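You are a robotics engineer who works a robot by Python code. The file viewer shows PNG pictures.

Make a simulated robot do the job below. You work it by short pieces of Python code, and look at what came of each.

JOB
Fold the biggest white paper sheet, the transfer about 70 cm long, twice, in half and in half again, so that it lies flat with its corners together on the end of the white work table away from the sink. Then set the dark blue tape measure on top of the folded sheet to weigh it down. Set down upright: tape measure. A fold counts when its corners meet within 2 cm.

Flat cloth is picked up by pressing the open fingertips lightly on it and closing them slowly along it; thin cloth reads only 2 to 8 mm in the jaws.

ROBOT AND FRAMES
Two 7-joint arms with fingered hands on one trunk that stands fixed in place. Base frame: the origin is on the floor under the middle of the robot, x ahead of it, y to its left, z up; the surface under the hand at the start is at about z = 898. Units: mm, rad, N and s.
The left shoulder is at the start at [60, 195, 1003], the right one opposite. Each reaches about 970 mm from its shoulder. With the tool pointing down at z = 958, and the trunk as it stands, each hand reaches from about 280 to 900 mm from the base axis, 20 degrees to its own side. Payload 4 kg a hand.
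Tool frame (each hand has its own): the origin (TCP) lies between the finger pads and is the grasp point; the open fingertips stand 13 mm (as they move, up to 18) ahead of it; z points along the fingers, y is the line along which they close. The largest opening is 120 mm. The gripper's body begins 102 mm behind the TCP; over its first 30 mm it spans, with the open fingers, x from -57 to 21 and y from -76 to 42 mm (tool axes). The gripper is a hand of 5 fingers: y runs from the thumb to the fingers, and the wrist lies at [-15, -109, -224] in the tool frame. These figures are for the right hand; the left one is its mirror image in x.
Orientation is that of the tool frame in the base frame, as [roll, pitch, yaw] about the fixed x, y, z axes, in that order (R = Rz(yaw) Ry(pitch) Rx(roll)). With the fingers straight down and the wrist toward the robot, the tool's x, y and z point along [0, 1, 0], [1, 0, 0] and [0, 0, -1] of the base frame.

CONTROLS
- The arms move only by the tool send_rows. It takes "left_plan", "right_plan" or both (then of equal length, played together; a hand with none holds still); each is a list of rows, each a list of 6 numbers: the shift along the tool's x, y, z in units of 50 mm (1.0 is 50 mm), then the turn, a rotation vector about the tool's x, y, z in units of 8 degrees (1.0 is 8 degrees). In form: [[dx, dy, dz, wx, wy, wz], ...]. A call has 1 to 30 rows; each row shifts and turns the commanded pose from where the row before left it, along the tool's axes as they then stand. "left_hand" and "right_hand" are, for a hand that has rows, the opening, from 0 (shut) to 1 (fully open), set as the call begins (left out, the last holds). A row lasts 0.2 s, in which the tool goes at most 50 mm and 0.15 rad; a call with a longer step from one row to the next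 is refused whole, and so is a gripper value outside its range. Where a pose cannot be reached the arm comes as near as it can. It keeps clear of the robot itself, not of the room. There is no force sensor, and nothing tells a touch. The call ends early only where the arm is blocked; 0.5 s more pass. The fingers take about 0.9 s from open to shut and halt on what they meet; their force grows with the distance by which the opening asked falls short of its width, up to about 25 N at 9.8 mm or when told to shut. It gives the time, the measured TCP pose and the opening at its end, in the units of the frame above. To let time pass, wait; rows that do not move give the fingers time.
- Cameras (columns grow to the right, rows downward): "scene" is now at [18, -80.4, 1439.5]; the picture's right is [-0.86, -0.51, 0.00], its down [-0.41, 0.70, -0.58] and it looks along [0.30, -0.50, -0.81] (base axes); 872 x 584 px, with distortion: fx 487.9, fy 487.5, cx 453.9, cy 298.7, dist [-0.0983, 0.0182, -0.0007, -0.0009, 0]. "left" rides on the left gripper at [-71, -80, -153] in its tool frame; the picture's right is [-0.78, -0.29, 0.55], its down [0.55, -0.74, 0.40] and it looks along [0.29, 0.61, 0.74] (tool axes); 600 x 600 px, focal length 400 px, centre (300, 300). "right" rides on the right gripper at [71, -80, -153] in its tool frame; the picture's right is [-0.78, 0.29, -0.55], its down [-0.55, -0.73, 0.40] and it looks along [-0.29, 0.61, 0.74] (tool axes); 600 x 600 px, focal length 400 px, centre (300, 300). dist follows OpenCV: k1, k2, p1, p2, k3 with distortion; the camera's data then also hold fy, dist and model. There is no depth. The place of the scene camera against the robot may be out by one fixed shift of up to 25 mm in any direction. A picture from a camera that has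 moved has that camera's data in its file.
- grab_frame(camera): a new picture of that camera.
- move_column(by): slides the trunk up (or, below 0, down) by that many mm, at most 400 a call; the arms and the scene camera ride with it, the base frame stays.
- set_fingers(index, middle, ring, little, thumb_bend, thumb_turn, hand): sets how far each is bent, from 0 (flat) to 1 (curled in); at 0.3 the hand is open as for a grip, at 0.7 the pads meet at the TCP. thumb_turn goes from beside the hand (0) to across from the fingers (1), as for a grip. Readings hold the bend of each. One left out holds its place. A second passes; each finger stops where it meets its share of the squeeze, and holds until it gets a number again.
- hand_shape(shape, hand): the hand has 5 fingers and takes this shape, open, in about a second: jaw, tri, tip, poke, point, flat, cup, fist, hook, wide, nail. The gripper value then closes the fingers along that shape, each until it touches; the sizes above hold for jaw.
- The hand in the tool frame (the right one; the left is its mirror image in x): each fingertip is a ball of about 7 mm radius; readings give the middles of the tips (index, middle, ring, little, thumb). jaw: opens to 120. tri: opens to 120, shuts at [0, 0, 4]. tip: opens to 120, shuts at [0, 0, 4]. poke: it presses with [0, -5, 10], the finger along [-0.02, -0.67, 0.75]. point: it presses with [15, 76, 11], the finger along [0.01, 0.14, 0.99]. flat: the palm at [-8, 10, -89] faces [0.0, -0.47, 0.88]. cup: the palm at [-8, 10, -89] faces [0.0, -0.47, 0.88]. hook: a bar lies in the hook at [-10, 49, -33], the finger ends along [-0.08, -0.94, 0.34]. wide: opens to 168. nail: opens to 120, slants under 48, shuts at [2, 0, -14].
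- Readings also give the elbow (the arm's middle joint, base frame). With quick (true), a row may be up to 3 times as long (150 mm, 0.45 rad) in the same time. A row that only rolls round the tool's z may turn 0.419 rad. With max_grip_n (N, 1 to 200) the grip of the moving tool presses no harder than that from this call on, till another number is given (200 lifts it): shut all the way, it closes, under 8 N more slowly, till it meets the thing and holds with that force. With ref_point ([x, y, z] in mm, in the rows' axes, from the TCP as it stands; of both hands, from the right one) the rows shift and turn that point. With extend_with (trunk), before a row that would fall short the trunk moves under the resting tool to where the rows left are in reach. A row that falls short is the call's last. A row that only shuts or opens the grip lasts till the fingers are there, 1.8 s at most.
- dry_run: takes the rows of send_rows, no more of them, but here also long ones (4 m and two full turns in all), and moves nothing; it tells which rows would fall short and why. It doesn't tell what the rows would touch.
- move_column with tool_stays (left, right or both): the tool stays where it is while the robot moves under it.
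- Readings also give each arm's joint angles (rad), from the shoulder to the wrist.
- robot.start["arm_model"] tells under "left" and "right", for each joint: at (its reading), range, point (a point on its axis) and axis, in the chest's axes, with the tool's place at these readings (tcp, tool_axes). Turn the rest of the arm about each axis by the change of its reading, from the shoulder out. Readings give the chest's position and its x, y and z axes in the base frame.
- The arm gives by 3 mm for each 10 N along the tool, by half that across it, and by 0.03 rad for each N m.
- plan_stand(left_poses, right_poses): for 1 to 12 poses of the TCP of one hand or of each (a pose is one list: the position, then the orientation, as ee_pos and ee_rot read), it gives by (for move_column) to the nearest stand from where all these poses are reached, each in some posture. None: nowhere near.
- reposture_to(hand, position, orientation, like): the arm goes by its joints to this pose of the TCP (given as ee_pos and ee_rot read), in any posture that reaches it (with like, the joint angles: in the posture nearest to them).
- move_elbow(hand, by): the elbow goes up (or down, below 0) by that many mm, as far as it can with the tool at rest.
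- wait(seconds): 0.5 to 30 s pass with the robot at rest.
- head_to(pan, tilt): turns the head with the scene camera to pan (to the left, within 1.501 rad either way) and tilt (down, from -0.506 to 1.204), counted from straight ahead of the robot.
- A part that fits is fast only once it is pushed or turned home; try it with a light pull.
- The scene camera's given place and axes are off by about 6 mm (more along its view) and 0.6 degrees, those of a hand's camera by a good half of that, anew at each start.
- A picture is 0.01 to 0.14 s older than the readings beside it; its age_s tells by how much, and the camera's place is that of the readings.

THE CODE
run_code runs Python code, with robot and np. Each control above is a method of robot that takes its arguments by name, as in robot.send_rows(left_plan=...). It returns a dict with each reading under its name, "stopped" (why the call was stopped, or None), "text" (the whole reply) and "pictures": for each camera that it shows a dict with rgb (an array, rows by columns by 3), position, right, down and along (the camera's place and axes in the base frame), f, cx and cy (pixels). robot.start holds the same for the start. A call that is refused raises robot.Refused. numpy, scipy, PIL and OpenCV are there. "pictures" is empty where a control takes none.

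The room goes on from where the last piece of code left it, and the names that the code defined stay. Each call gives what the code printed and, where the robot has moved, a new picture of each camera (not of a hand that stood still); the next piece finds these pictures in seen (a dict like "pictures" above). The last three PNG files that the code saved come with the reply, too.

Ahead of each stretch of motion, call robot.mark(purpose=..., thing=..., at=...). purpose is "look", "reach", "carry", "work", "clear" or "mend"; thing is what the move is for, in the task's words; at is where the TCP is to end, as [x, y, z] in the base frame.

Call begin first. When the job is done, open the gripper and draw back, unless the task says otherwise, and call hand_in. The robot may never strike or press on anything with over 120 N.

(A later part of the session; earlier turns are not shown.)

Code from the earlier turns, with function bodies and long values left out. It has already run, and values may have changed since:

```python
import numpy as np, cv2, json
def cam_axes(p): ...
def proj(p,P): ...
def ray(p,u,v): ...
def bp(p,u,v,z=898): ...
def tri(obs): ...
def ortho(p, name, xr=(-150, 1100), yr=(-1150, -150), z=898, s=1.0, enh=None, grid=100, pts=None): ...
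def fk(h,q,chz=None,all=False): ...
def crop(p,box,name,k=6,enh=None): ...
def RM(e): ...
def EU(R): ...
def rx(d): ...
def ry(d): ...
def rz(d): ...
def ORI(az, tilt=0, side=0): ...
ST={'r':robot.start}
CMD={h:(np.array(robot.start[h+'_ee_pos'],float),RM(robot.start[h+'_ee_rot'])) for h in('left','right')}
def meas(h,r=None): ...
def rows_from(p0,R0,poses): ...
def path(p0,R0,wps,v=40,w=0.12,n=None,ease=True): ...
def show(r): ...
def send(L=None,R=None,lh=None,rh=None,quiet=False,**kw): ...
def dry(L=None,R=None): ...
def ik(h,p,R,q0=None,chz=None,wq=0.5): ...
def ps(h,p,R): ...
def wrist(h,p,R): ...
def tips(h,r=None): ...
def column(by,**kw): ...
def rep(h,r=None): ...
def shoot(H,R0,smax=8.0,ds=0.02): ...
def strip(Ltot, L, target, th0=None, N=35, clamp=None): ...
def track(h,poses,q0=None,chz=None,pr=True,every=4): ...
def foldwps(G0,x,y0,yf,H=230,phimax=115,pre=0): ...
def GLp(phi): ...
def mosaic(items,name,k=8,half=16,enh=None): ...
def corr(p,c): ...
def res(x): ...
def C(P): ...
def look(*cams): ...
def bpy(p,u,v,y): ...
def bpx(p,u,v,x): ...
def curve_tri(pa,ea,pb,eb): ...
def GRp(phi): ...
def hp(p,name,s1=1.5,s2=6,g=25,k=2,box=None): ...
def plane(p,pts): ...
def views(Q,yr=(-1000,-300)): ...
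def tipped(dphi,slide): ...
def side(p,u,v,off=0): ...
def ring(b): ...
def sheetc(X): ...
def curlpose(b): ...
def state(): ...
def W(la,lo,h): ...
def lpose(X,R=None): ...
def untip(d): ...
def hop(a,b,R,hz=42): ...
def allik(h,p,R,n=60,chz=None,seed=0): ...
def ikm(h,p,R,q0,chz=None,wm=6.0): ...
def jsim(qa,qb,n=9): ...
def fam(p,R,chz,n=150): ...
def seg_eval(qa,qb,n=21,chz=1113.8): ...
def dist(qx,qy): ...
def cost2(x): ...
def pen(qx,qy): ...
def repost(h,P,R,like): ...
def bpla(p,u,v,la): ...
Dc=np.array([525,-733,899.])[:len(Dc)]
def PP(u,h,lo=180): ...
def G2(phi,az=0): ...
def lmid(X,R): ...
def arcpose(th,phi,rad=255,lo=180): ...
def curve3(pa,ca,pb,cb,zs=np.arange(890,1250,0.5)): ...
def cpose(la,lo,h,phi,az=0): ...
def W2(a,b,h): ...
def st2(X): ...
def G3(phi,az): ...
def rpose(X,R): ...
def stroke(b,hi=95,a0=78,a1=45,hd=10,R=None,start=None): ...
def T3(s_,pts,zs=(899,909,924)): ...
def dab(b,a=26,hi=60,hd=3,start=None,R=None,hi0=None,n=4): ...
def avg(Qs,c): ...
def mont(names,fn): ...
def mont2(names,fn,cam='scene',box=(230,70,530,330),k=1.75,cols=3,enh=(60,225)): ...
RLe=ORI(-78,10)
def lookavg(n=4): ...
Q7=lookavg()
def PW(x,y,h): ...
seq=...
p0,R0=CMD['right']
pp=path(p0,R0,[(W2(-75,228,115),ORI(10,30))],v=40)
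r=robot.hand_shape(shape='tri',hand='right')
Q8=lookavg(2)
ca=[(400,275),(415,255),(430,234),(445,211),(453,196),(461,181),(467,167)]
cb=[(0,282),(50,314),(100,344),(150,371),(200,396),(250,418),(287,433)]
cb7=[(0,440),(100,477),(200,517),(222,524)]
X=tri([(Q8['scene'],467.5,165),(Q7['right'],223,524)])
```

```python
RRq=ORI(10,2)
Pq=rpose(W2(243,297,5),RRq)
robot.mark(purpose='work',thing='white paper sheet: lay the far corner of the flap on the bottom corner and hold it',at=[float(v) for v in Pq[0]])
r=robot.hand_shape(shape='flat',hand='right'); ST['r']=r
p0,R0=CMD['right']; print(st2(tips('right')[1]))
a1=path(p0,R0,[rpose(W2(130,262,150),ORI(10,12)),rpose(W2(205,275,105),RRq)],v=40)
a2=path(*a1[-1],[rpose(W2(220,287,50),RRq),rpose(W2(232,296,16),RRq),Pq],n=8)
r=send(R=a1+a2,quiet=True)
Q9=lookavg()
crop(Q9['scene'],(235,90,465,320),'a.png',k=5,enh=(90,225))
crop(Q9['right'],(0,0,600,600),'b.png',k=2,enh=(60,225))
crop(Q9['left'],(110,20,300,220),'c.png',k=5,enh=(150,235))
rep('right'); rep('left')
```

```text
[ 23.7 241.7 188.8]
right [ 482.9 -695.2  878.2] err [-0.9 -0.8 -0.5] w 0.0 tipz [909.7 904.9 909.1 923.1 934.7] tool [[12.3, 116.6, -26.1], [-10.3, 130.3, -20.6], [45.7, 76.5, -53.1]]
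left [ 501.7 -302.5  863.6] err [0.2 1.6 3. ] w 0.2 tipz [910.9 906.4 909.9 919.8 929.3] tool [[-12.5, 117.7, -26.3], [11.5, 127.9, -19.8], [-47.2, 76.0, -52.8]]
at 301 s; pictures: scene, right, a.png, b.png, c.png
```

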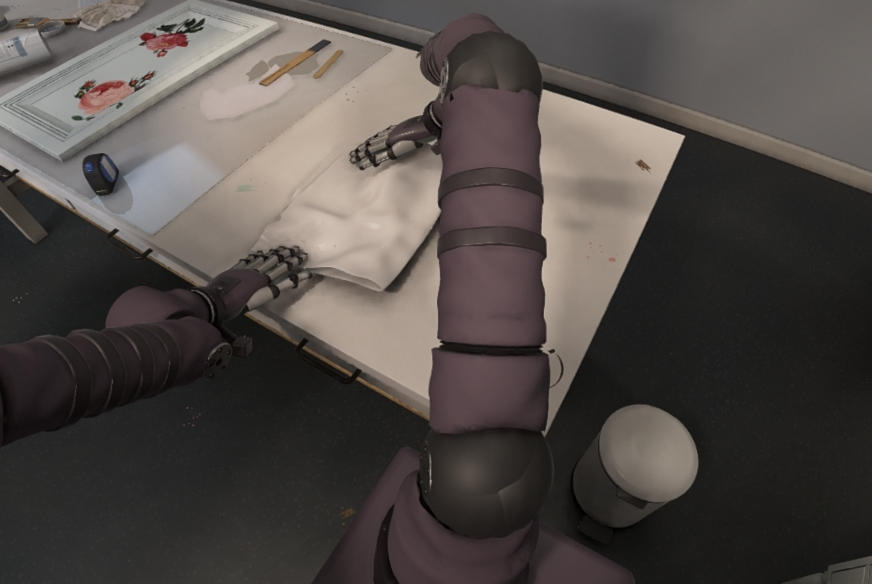

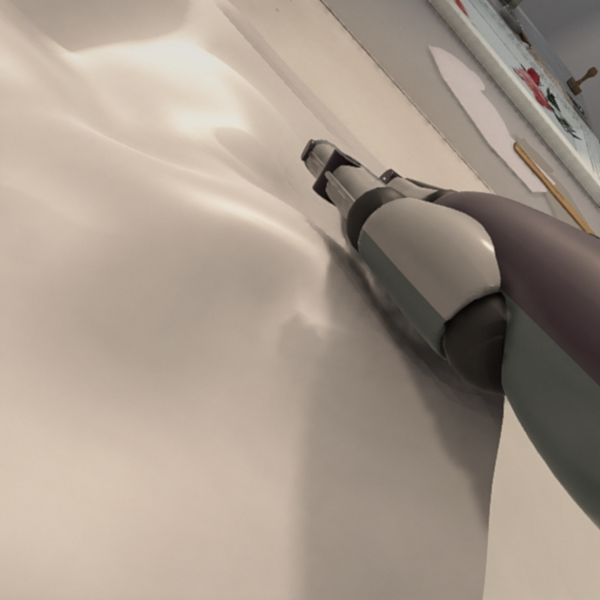

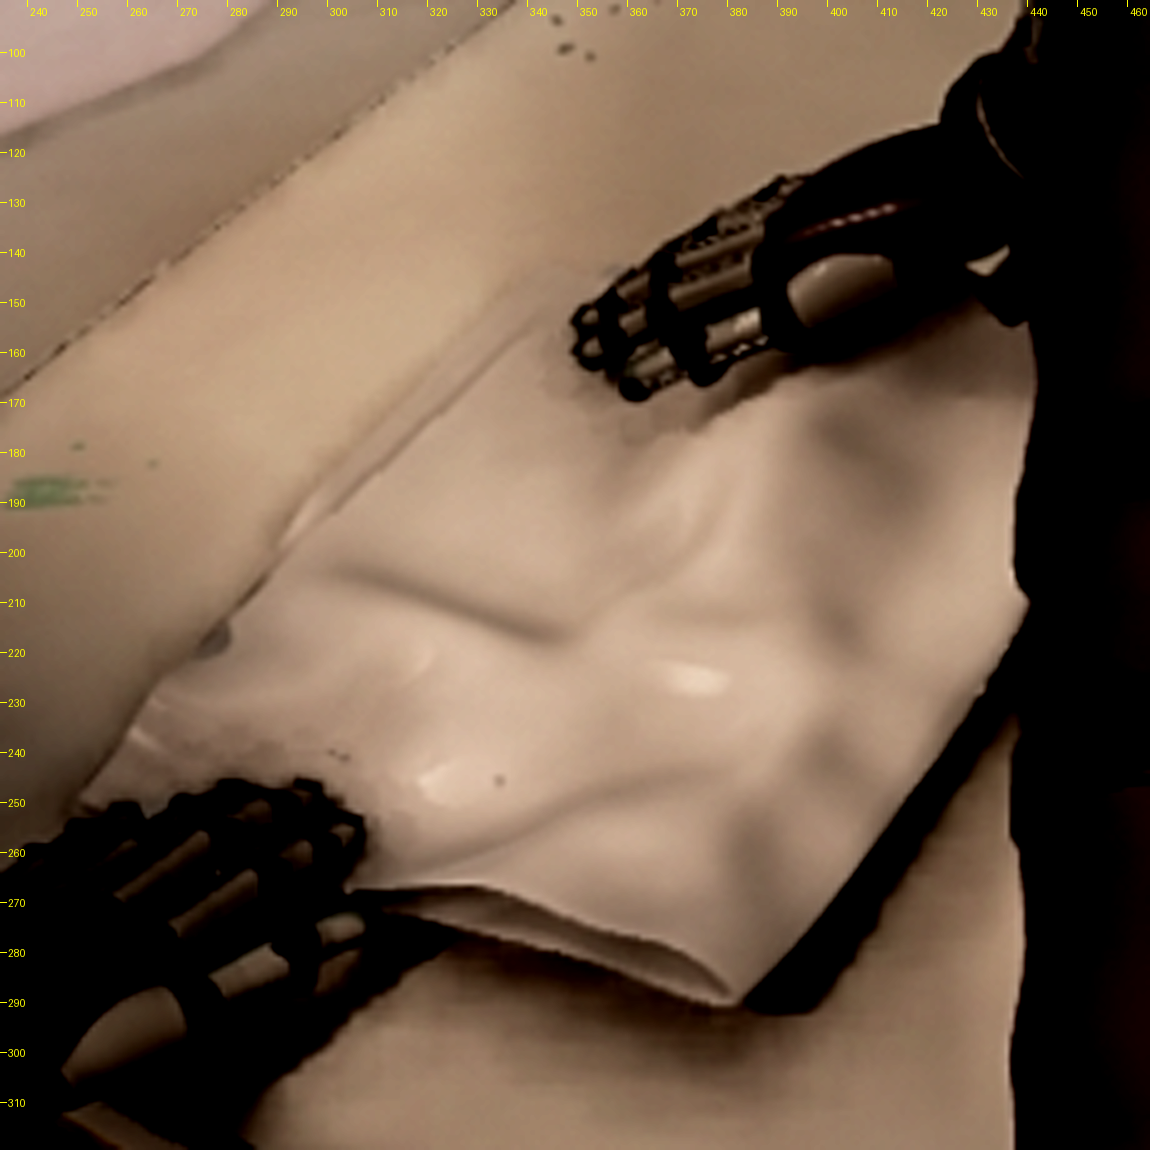

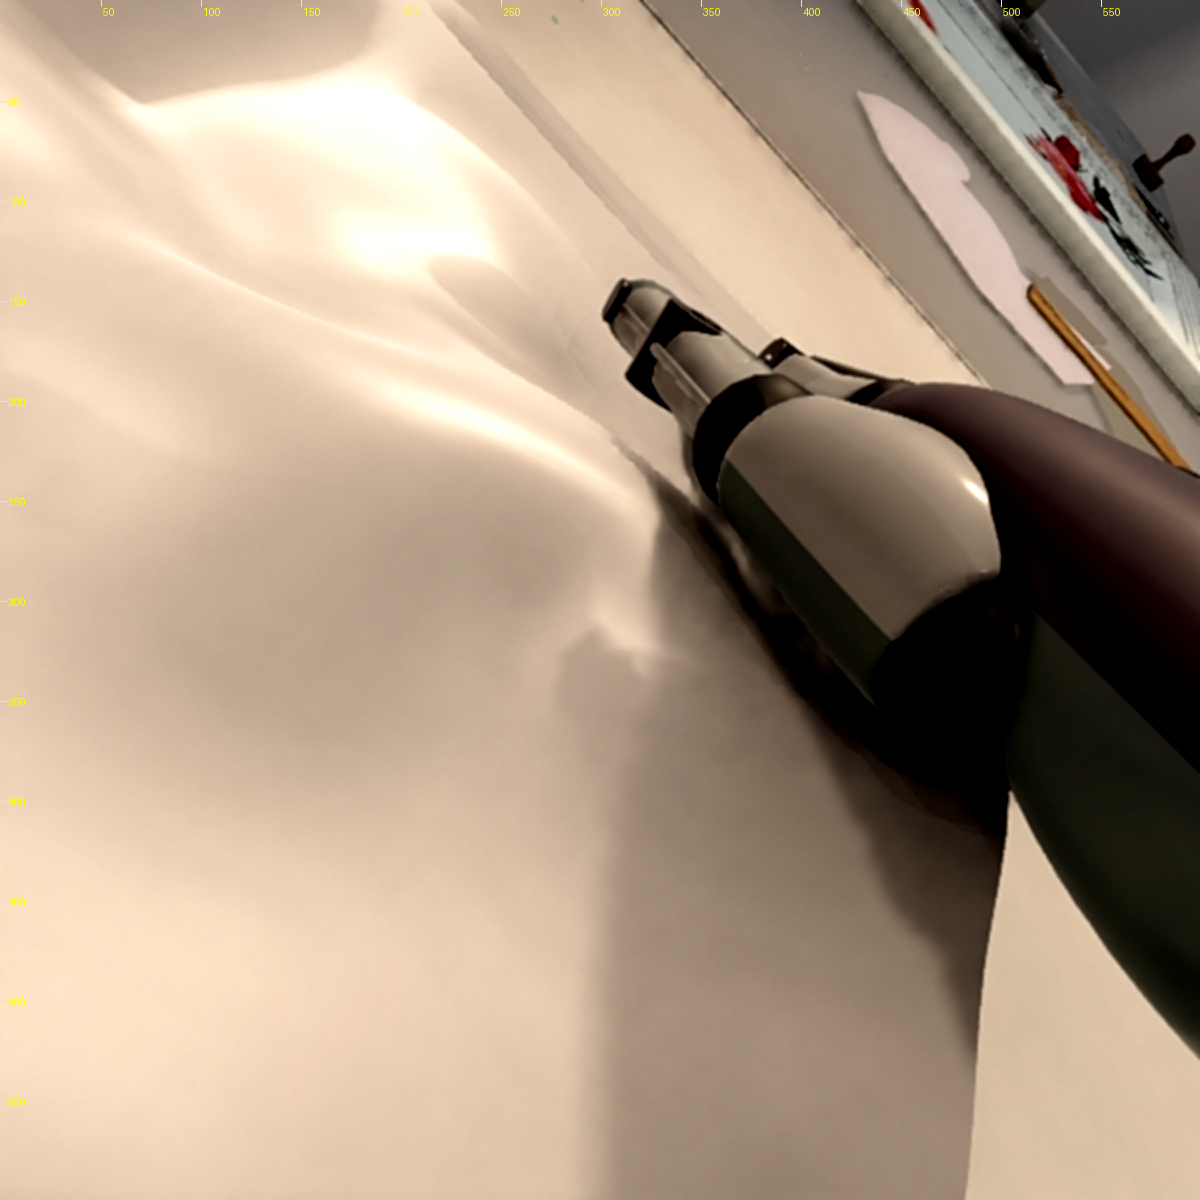

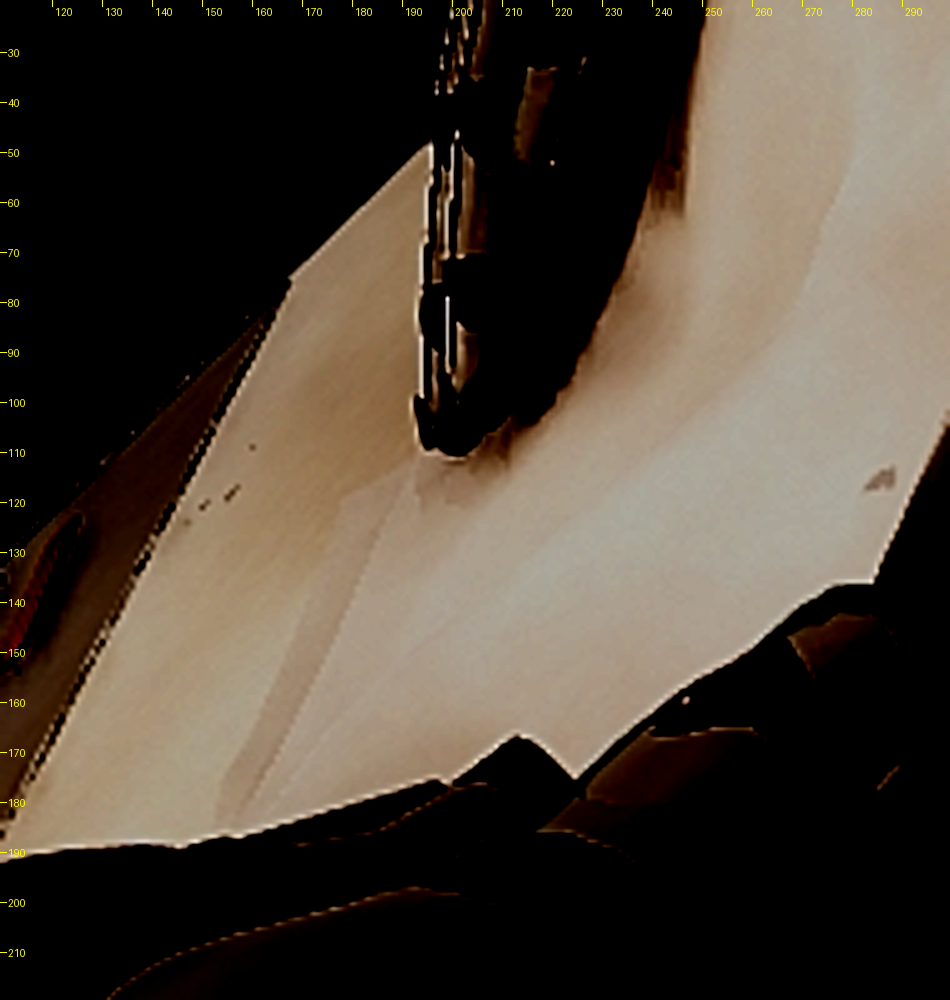

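```python
T3(Q9['left'],[('D',(178,119)),('T1e',(168,147)),('B2e',(176,147)),('B2e',(187,120))],zs=(902,905,908))
T3(Q9['right'],[('T1e',(310,105)),('B2e',(300,105)),('T1e',(370,163)),('B2e',(345,155))],zs=(902,905,908))
p0,R0=CMD['right']
a2=path(p0,R0,[rpose(W2(263,297,4),RRq)],n=5)
r=send(R=a2,quiet=True)
Q10=lookavg()
crop(Q10['scene'],(235,90,465,320),'a.png',k=5,enh=(90,225))
crop(Q10['right'],(0,0,600,600),'b.png',k=2,enh=(60,225))
crop(Q10['left'],(110,20,300,220),'c.png',k=5,enh=(150,235))
rep('right'); rep('left')
```

```text
D (178, 119) [[285.3, 336.6, 3.0], [280.4, 320.3, 6.0], [275.5, 303.9, 9.0]]
T1e (168, 147) [[294.9, 263.4, 3.0], [289.7, 249.2, 6.0], [284.6, 235.1, 9.0]]
B2e (176, 147) [[279.4, 238.1, 3.0], [274.8, 224.8, 6.0], [270.1, 211.3, 9.0]]
B2e (187, 120) [[266.5, 297.0, 3.0], [262.3, 281.8, 6.0], [258.0, 266.6, 9.0]]
T1e (310, 105) [[287.5, 225.6, 3.0], [281.3, 225.4, 6.0], [275.0, 225.1, 9.0]]
B2e (300, 105) [[278.4, 220.4, 3.0], [272.3, 220.2, 6.0], [266.3, 220.1, 9.0]]
T1e (370, 163) [[282.7, 280.1, 3.0], [276.5, 278.6, 6.0], [270.4, 277.0, 9.0]]
B2e (345, 155) [[268.0, 261.0, 3.0], [262.1, 260.0, 6.0], [256.4, 258.9, 9.0]]
right [ 503.9 -692.   878. ] err [ 0.4 -1.   0.3] w 0.0 tipz [910.2 904.4 909.6 923.5 934.9] tool [[12.3, 116.6, -26.1], [-9.7, 128.6, -19.6], [45.7, 76.5, -53.1]]
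left [ 501.7 -302.5  863.6] err [0.2 1.6 3. ] w 0.2 tipz [910.7 906.2 909.5 919.5 929.3] tool [[-12.5, 117.7, -26.3], [11.5, 127.9, -19.8], [-47.2, 76.0, -52.8]]
at 303 s; pictures: scene, right, a.png, b.png, c.png
```

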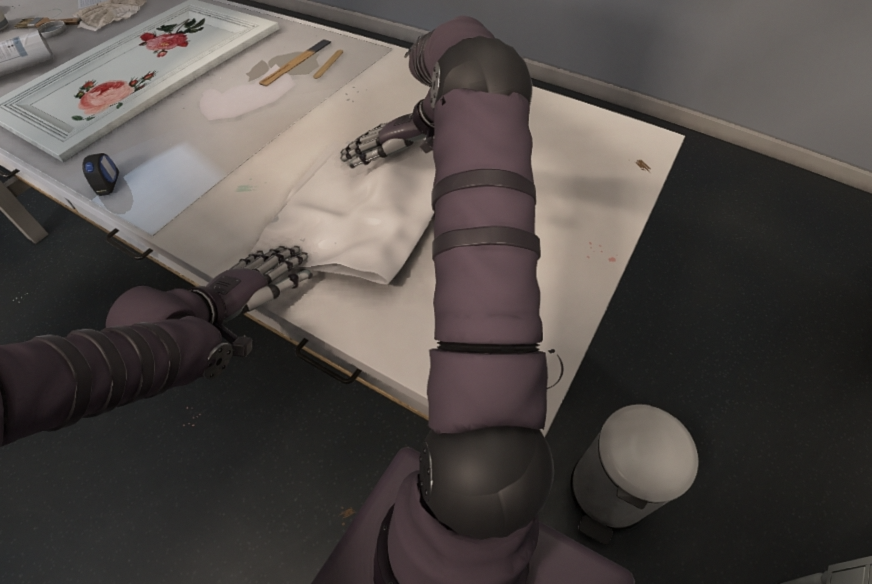

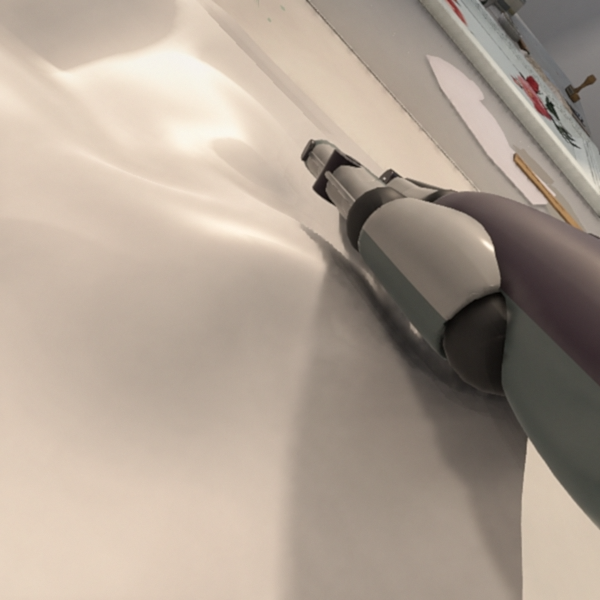

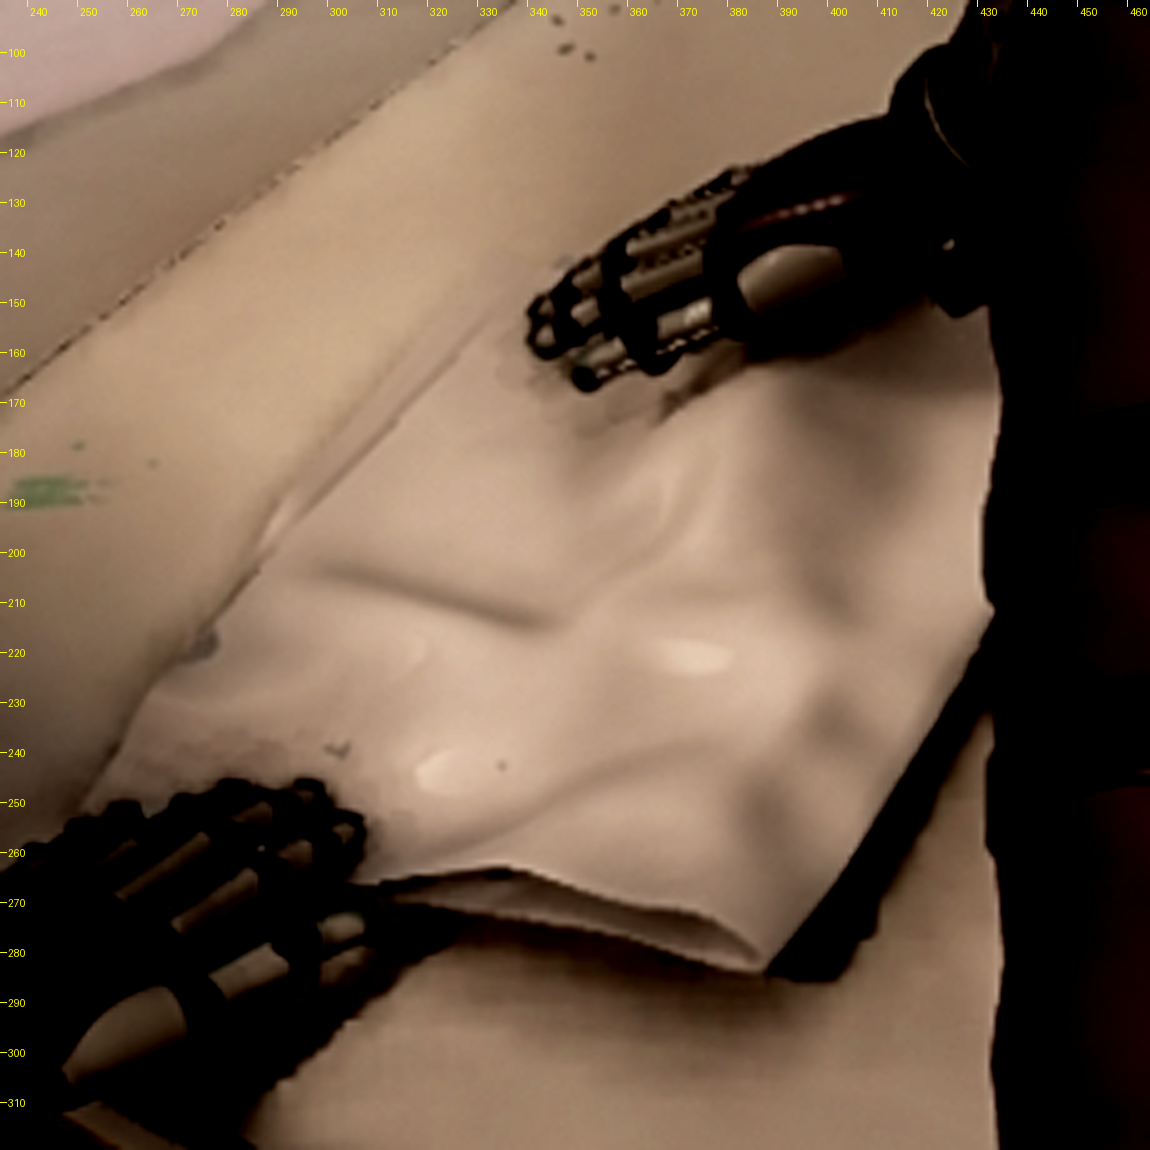

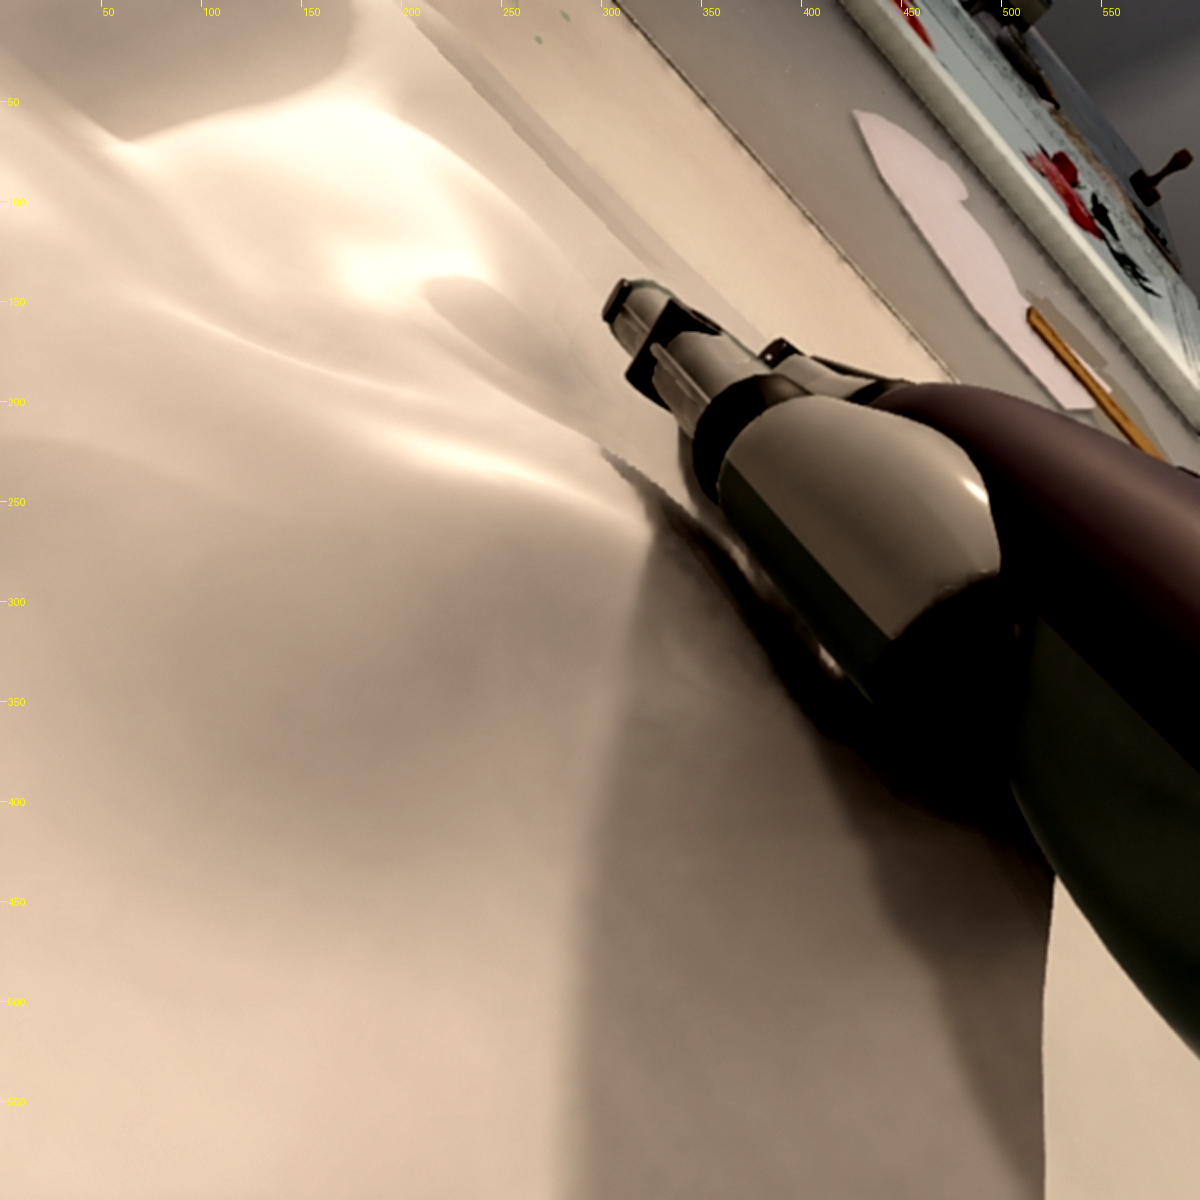

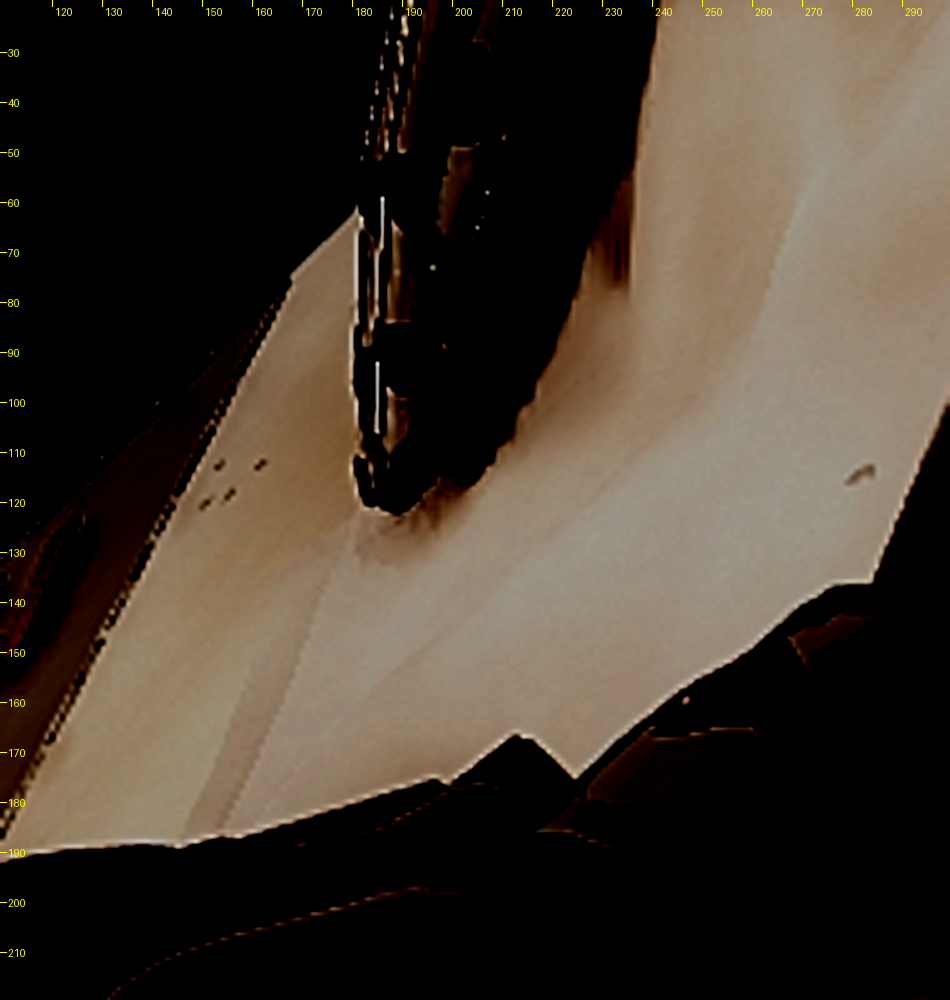

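```python
crop(Q10['right'],(200,0,400,200),'a.png',k=5,enh=(150,220))
crop(Q10['scene'],(265,125,365,225),'b.png',k=10,enh=(150,215))
T3(Q10['left'],[('D',(168,132)),('T1e',(160,150)),('T1e',(148,181)),('B2e',(169,150)),('B2e',(156,181)),('B2e',(176,128))],zs=(902,904,907))
T3(Q10['right'],[('T1e',(250,42)),('T1e',(300,94)),('T1e',(370,162)),('B2e',(250,53)),('B2e',(300,108)),('B2e',(345,152))],zs=(902,904,907))
print(st2(tips('right')[0]),st2(tips('right')[1]),st2(tips('right')[2]),st2(tips('right')[4]))
print(st2(tips('left')[0]),st2(tips('left')[1]),st2(tips('left')[2]),st2(tips('left')[4]))
```

```text
D (168, 132) [[301.5, 319.6, 3.0], [298.1, 309.1, 5.0], [292.7, 293.2, 8.0]]
T1e (160, 150) [[310.3, 278.2, 3.0], [306.6, 268.5, 5.0], [301.0, 253.8, 8.0]]
T1e (148, 181) [[319.4, 211.5, 3.0], [315.6, 203.1, 5.0], [309.7, 190.6, 8.0]]
B2e (169, 150) [[291.5, 248.2, 3.0], [288.2, 239.0, 5.0], [283.1, 225.4, 8.0]]
B2e (156, 181) [[303.9, 190.4, 3.0], [300.2, 182.4, 5.0], [294.8, 170.5, 8.0]]
B2e (176, 128) [[285.9, 304.7, 3.0], [282.6, 294.5, 5.0], [277.8, 279.0, 8.0]]
T1e (250, 42) [[316.1, 171.6, 3.0], [311.6, 172.2, 5.0], [305.0, 173.4, 8.0]]
T1e (300, 94) [[309.1, 214.3, 3.0], [304.8, 214.3, 5.0], [298.4, 214.3, 8.0]]
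T1e (370, 162) [[303.9, 277.6, 3.0], [299.6, 276.6, 5.0], [293.4, 275.1, 8.0]]
B2e (250, 53) [[304.8, 176.4, 3.0], [300.6, 177.0, 5.0], [294.3, 177.9, 8.0]]
B2e (300, 108) [[294.7, 219.2, 3.0], [290.7, 219.2, 5.0], [284.6, 219.0, 8.0]]
B2e (345, 152) [[290.7, 258.1, 3.0], [286.8, 257.4, 5.0], [280.7, 256.4, 8.0]]
[249.8 273.9  11.2] [262.3 295.8   5.4] [252.4 319.7  10.6] [208.1 240.8  35.9]
[191.9  14.7  11.7] [216.3  25.    7.2] [237.4  15.2  10.5] [155.6 -29.7  30.3]
at 303 s; pictures: a.png, b.png
```

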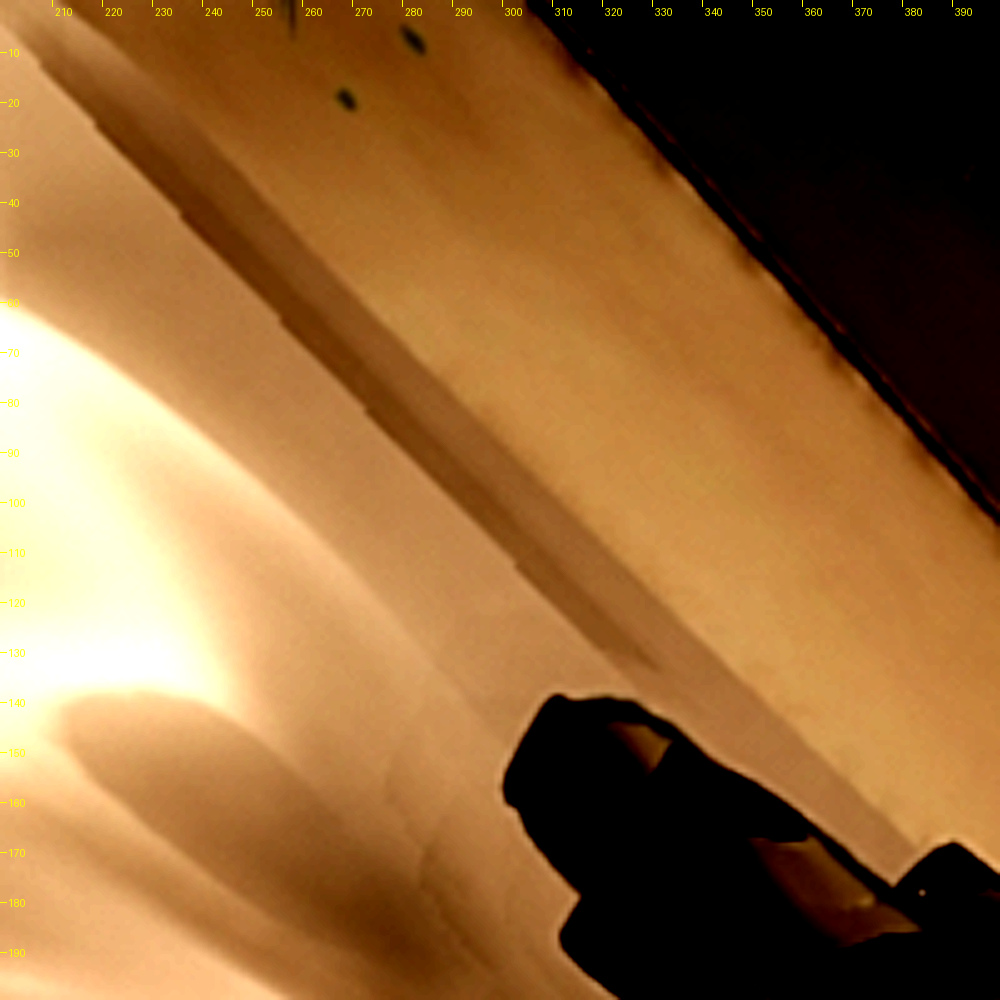

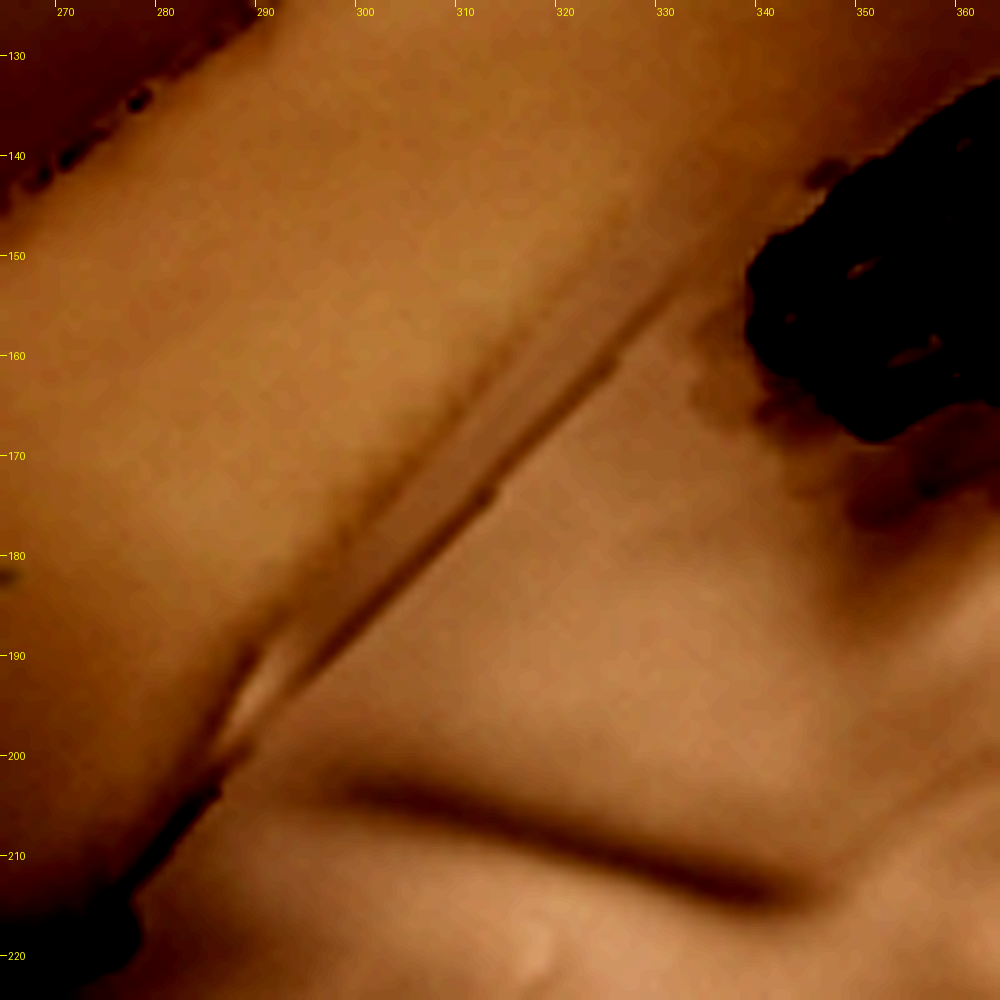

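```python
tl=np.array([[-12.3,116.8,-26.0],[10.8,129.2,-20.8],[33,117,-26],[53,88,-41],[-45.9,75.7,-52.4]])
print(ST['r']['left_fingertips'])
tl=np.array(ST['r']['left_fingertips'])
def lposei(X,R,i=0): return (np.array(X)-R@tl[i]-[0,0,3.0],R)
for sh_ in ([0,0,0],[-30,25,0],[-60,45,0]):
  for az,t,sd in [(-56,14,4),(-65,12,6),(-74,10,8)]:
    R=ORI(az,t,sd); X=W2(306,222,4)+sh_; P,_=lposei(X,R)
    w=P+R@np.array([15,-109,-224])
    print(sh_,az,t,sd,'wrist dist',np.linalg.norm(w-[60,195,1111]).round(),[st2(P+R@v-np.array(sh_)+[0,0,3]).round().tolist() for v in tl])
```

```text
[[-12.5, 117.7, -26.3], [11.5, 127.9, -19.8], [32.9, 119.5, -24.8], [55.8, 93.9, -39.6], [-47.2, 76.0, -52.8]]
[0, 0, 0] -56 14 4 wrist dist 732.0 [[306.0, 222.0, 4.0], [333.0, 222.0, 2.0], [348.0, 205.0, 6.0], [356.0, 170.0, 16.0], [254.0, 194.0, 17.0]]
[0, 0, 0] -65 12 6 wrist dist 744.0 [[306.0, 222.0, 4.0], [332.0, 226.0, 2.0], [350.0, 211.0, 8.0], [363.0, 178.0, 19.0], [258.0, 188.0, 18.0]]
[0, 0, 0] -74 10 8 wrist dist 762.0 [[306.0, 222.0, 4.0], [332.0, 230.0, 3.0], [351.0, 218.0, 9.0], [368.0, 188.0, 22.0], [264.0, 182.0, 18.0]]
[-30, 25, 0] -56 14 4 wrist dist 694.0 [[306.0, 222.0, 4.0], [333.0, 222.0, 2.0], [348.0, 205.0, 6.0], [356.0, 170.0, 16.0], [254.0, 194.0, 17.0]]
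[-30, 25, 0] -65 12 6 wrist dist 706.0 [[306.0, 222.0, 4.0], [332.0, 226.0, 2.0], [350.0, 211.0, 8.0], [363.0, 178.0, 19.0], [258.0, 188.0, 18.0]]
[-30, 25, 0] -74 10 8 wrist dist 723.0 [[306.0, 222.0, 4.0], [332.0, 230.0, 3.0], [351.0, 218.0, 9.0], [368.0, 188.0, 22.0], [264.0, 182.0, 18.0]]
[-60, 45, 0] -56 14 4 wrist dist 660.0 [[306.0, 222.0, 4.0], [333.0, 222.0, 2.0], [348.0, 205.0, 6.0], [356.0, 170.0, 16.0], [254.0, 194.0, 17.0]]
[-60, 45, 0] -65 12 6 wrist dist 671.0 [[306.0, 222.0, 4.0], [332.0, 226.0, 2.0], [350.0, 211.0, 8.0], [363.0, 178.0, 19.0], [258.0, 188.0, 18.0]]
[-60, 45, 0] -74 10 8 wrist dist 688.0 [[306.0, 222.0, 4.0], [332.0, 230.0, 3.0], [351.0, 218.0, 9.0], [368.0, 188.0, 22.0], [264.0, 182.0, 18.0]]
at 303 s; pictures: none, as the robot has not moved
```

```python
sh_=np.array([-60.,45,0])
pl0,Rl0=CMD['left']; pr0,Rr0=CMD['right']
robot.mark(purpose='carry',thing='white paper sheet: slide the folded sheet nearer, within reach of both hands',at=[float(v) for v in pr0+sh_])
L_=path(pl0,Rl0,[(pl0+sh_+[0,0,-1],Rl0)],n=7); R_=path(pr0,Rr0,[(pr0+sh_+[0,0,-1],Rr0)],n=7)
print(dry(L=L_,R=R_))
r=send(L=L_,R=R_,quiet=True)
Dc=Dc+sh_
Q11=lookavg()
crop(Q11['scene'],(255,110,485,340),'a.png',k=5,enh=(90,225))
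crop(Q11['right'],(200,0,400,200),'b.png',k=5,enh=(150,220))
crop(Q11['left'],(110,20,300,220),'c.png',k=5,enh=(150,235))
rep('right'); rep('left')
```

```text
every row is in reach
left fingertips at the last pose, as now bent (base frame): [[453.0, -369.0, 908.0], [478.0, -376.0, 904.0], [497.0, -362.0, 908.0], [514.0, -330.0, 918.0], [409.0, -332.0, 928.0]]
right fingertips at the last pose, as now bent (base frame): [[556.0, -614.0, 907.0], [572.0, -634.0, 902.0], [566.0, -659.0, 906.0], [545.0, -685.0, 921.0], [509.0, -588.0, 933.0]]
right [ 444.2 -646.6  879.5] err [ 0.7 -0.6  2.8] w 0.0 tipz [911.6 905.8 911.2 925.1 936.3] tool [[12.3, 116.6, -26.1], [-10.5, 129.4, -19.5], [45.7, 76.5, -53.1]]
left [ 440.9 -258.1  862.8] err [-0.6  1.   3.2] w 0.2 tipz [910.4 905.9 909.2 919.  928.7] tool [[-12.5, 117.7, -26.3], [11.5, 127.9, -19.8], [-47.2, 76.0, -52.8]]
at 305 s; pictures: scene, right, left, a.png, b.png, c.png
```

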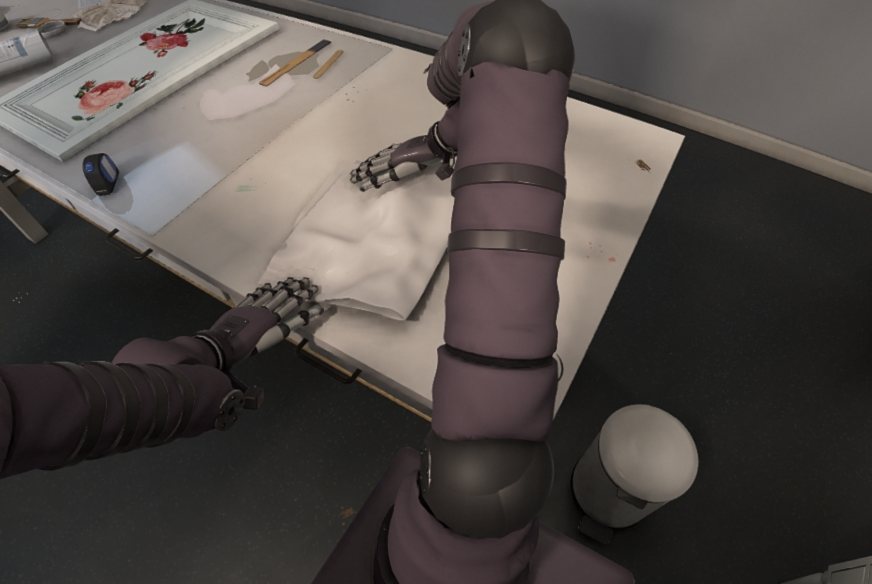

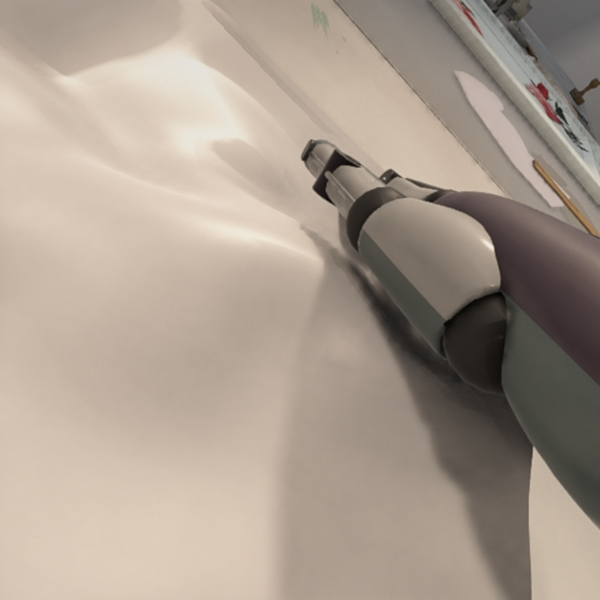

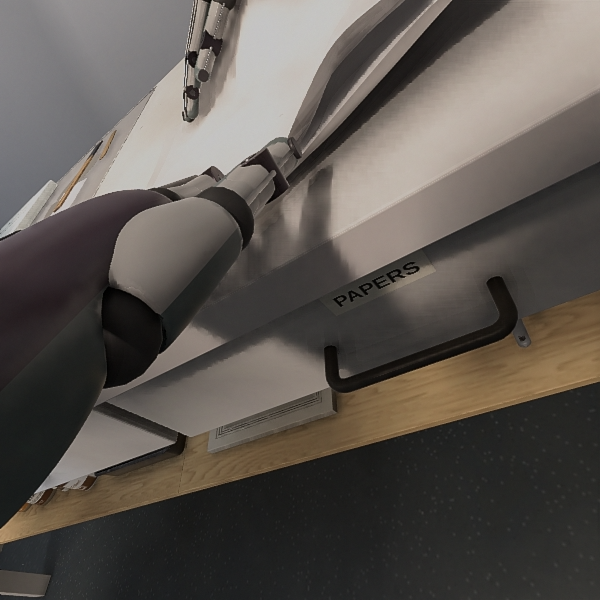

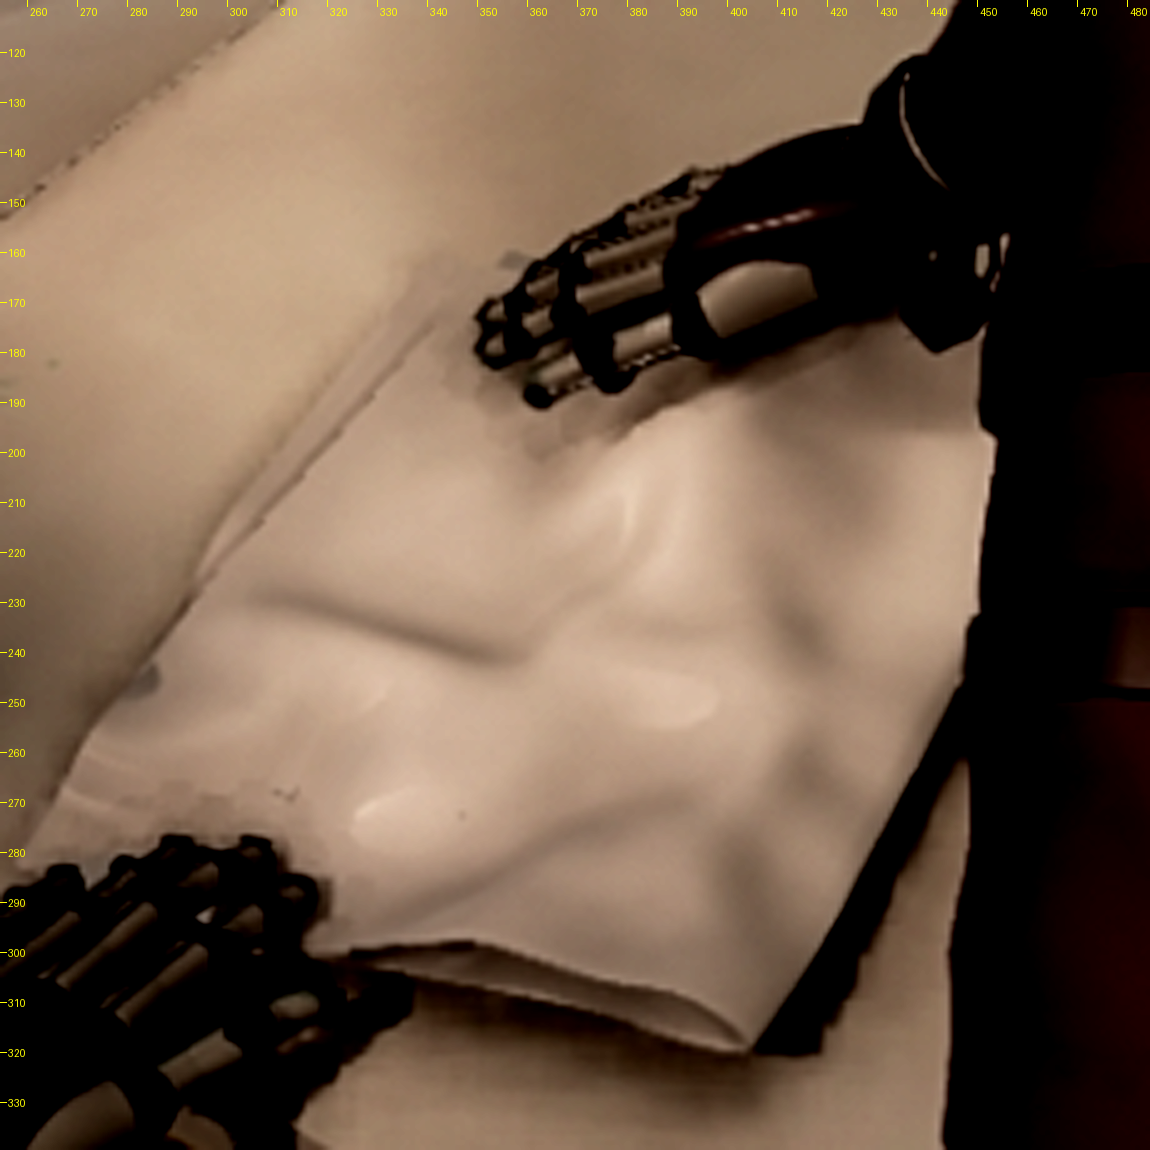

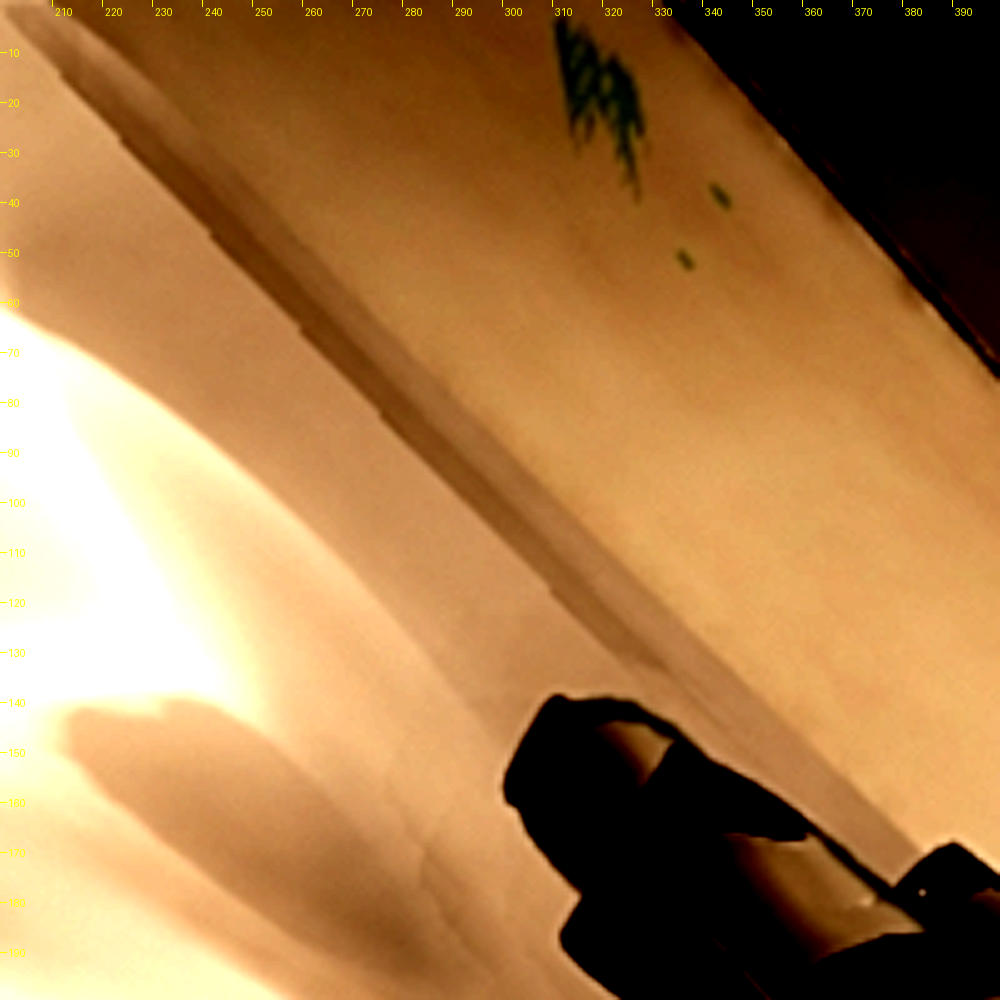

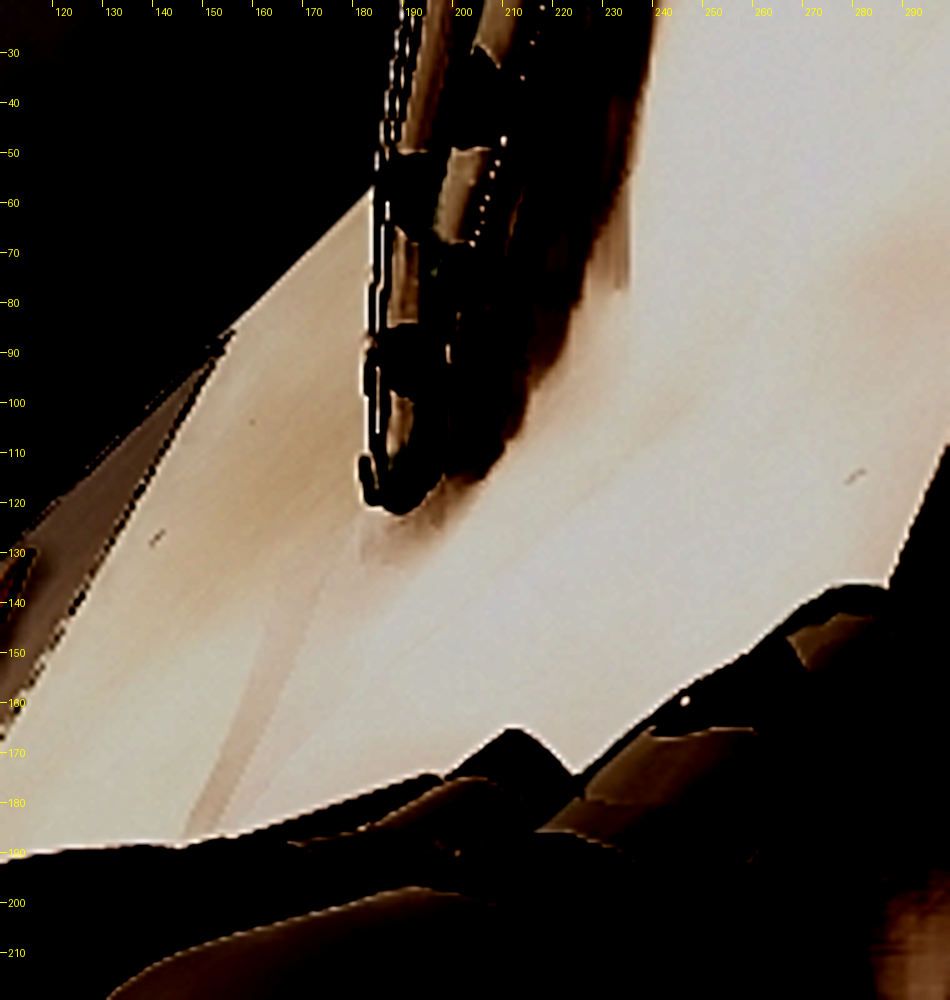

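```python
RLs=ORI(-66,4,9)
Ps=lposei(W2(308,232,3),RLs)
robot.mark(purpose='reach',thing='white paper sheet: exposed edge of the lower layer, to hold it',at=[float(v) for v in Ps[0]])
p0,R0=CMD['left']
a1=path(p0,R0,[lpose(W2(217,26,60),RLe),lposei(W2(285,110,115),ORI(-72,6,5)),lposei(W2(310,226,62),RLs)],v=38)
print(dry(L=a1+[Ps]))
r=send(L=a1,quiet=True)
Q12=lookavg()
crop(Q12['scene'],(255,110,485,340),'a.png',k=5,enh=(90,225))
crop(Q12['right'],(0,0,600,600),'b.png',k=2,enh=(60,225))
crop(Q12['left'],(0,0,600,600),'c.png',k=2,enh=(60,235))
rep('right'); rep('left')
```

```text
every row is in reach
left fingertips at the last pose, as now bent (base frame): [[605.0, -561.0, 902.0], [631.0, -561.0, 899.0], [646.0, -544.0, 908.0], [654.0, -512.0, 925.0], [552.0, -538.0, 920.0]]
right [ 445.4 -646.9  877.6] err [ 1.9 -0.9  0.9] w 0.0 tipz [909.9 904.7 909.4 923.2 934.5] tool [[12.3, 116.6, -26.1], [-10.8, 128.3, -20.2], [45.7, 76.5, -53.1]]
left [ 574.1 -443.2  929.4] err [0.4 0.6 3.6] w 114.1 tipz [961.  959.2 966.8 983.1 979.5] tool [[-12.3, 115.9, -26.1], [11.5, 127.9, -19.8], [-47.2, 76.0, -52.8]]
at 308 s; pictures: scene, left, a.png, b.png, c.png
```

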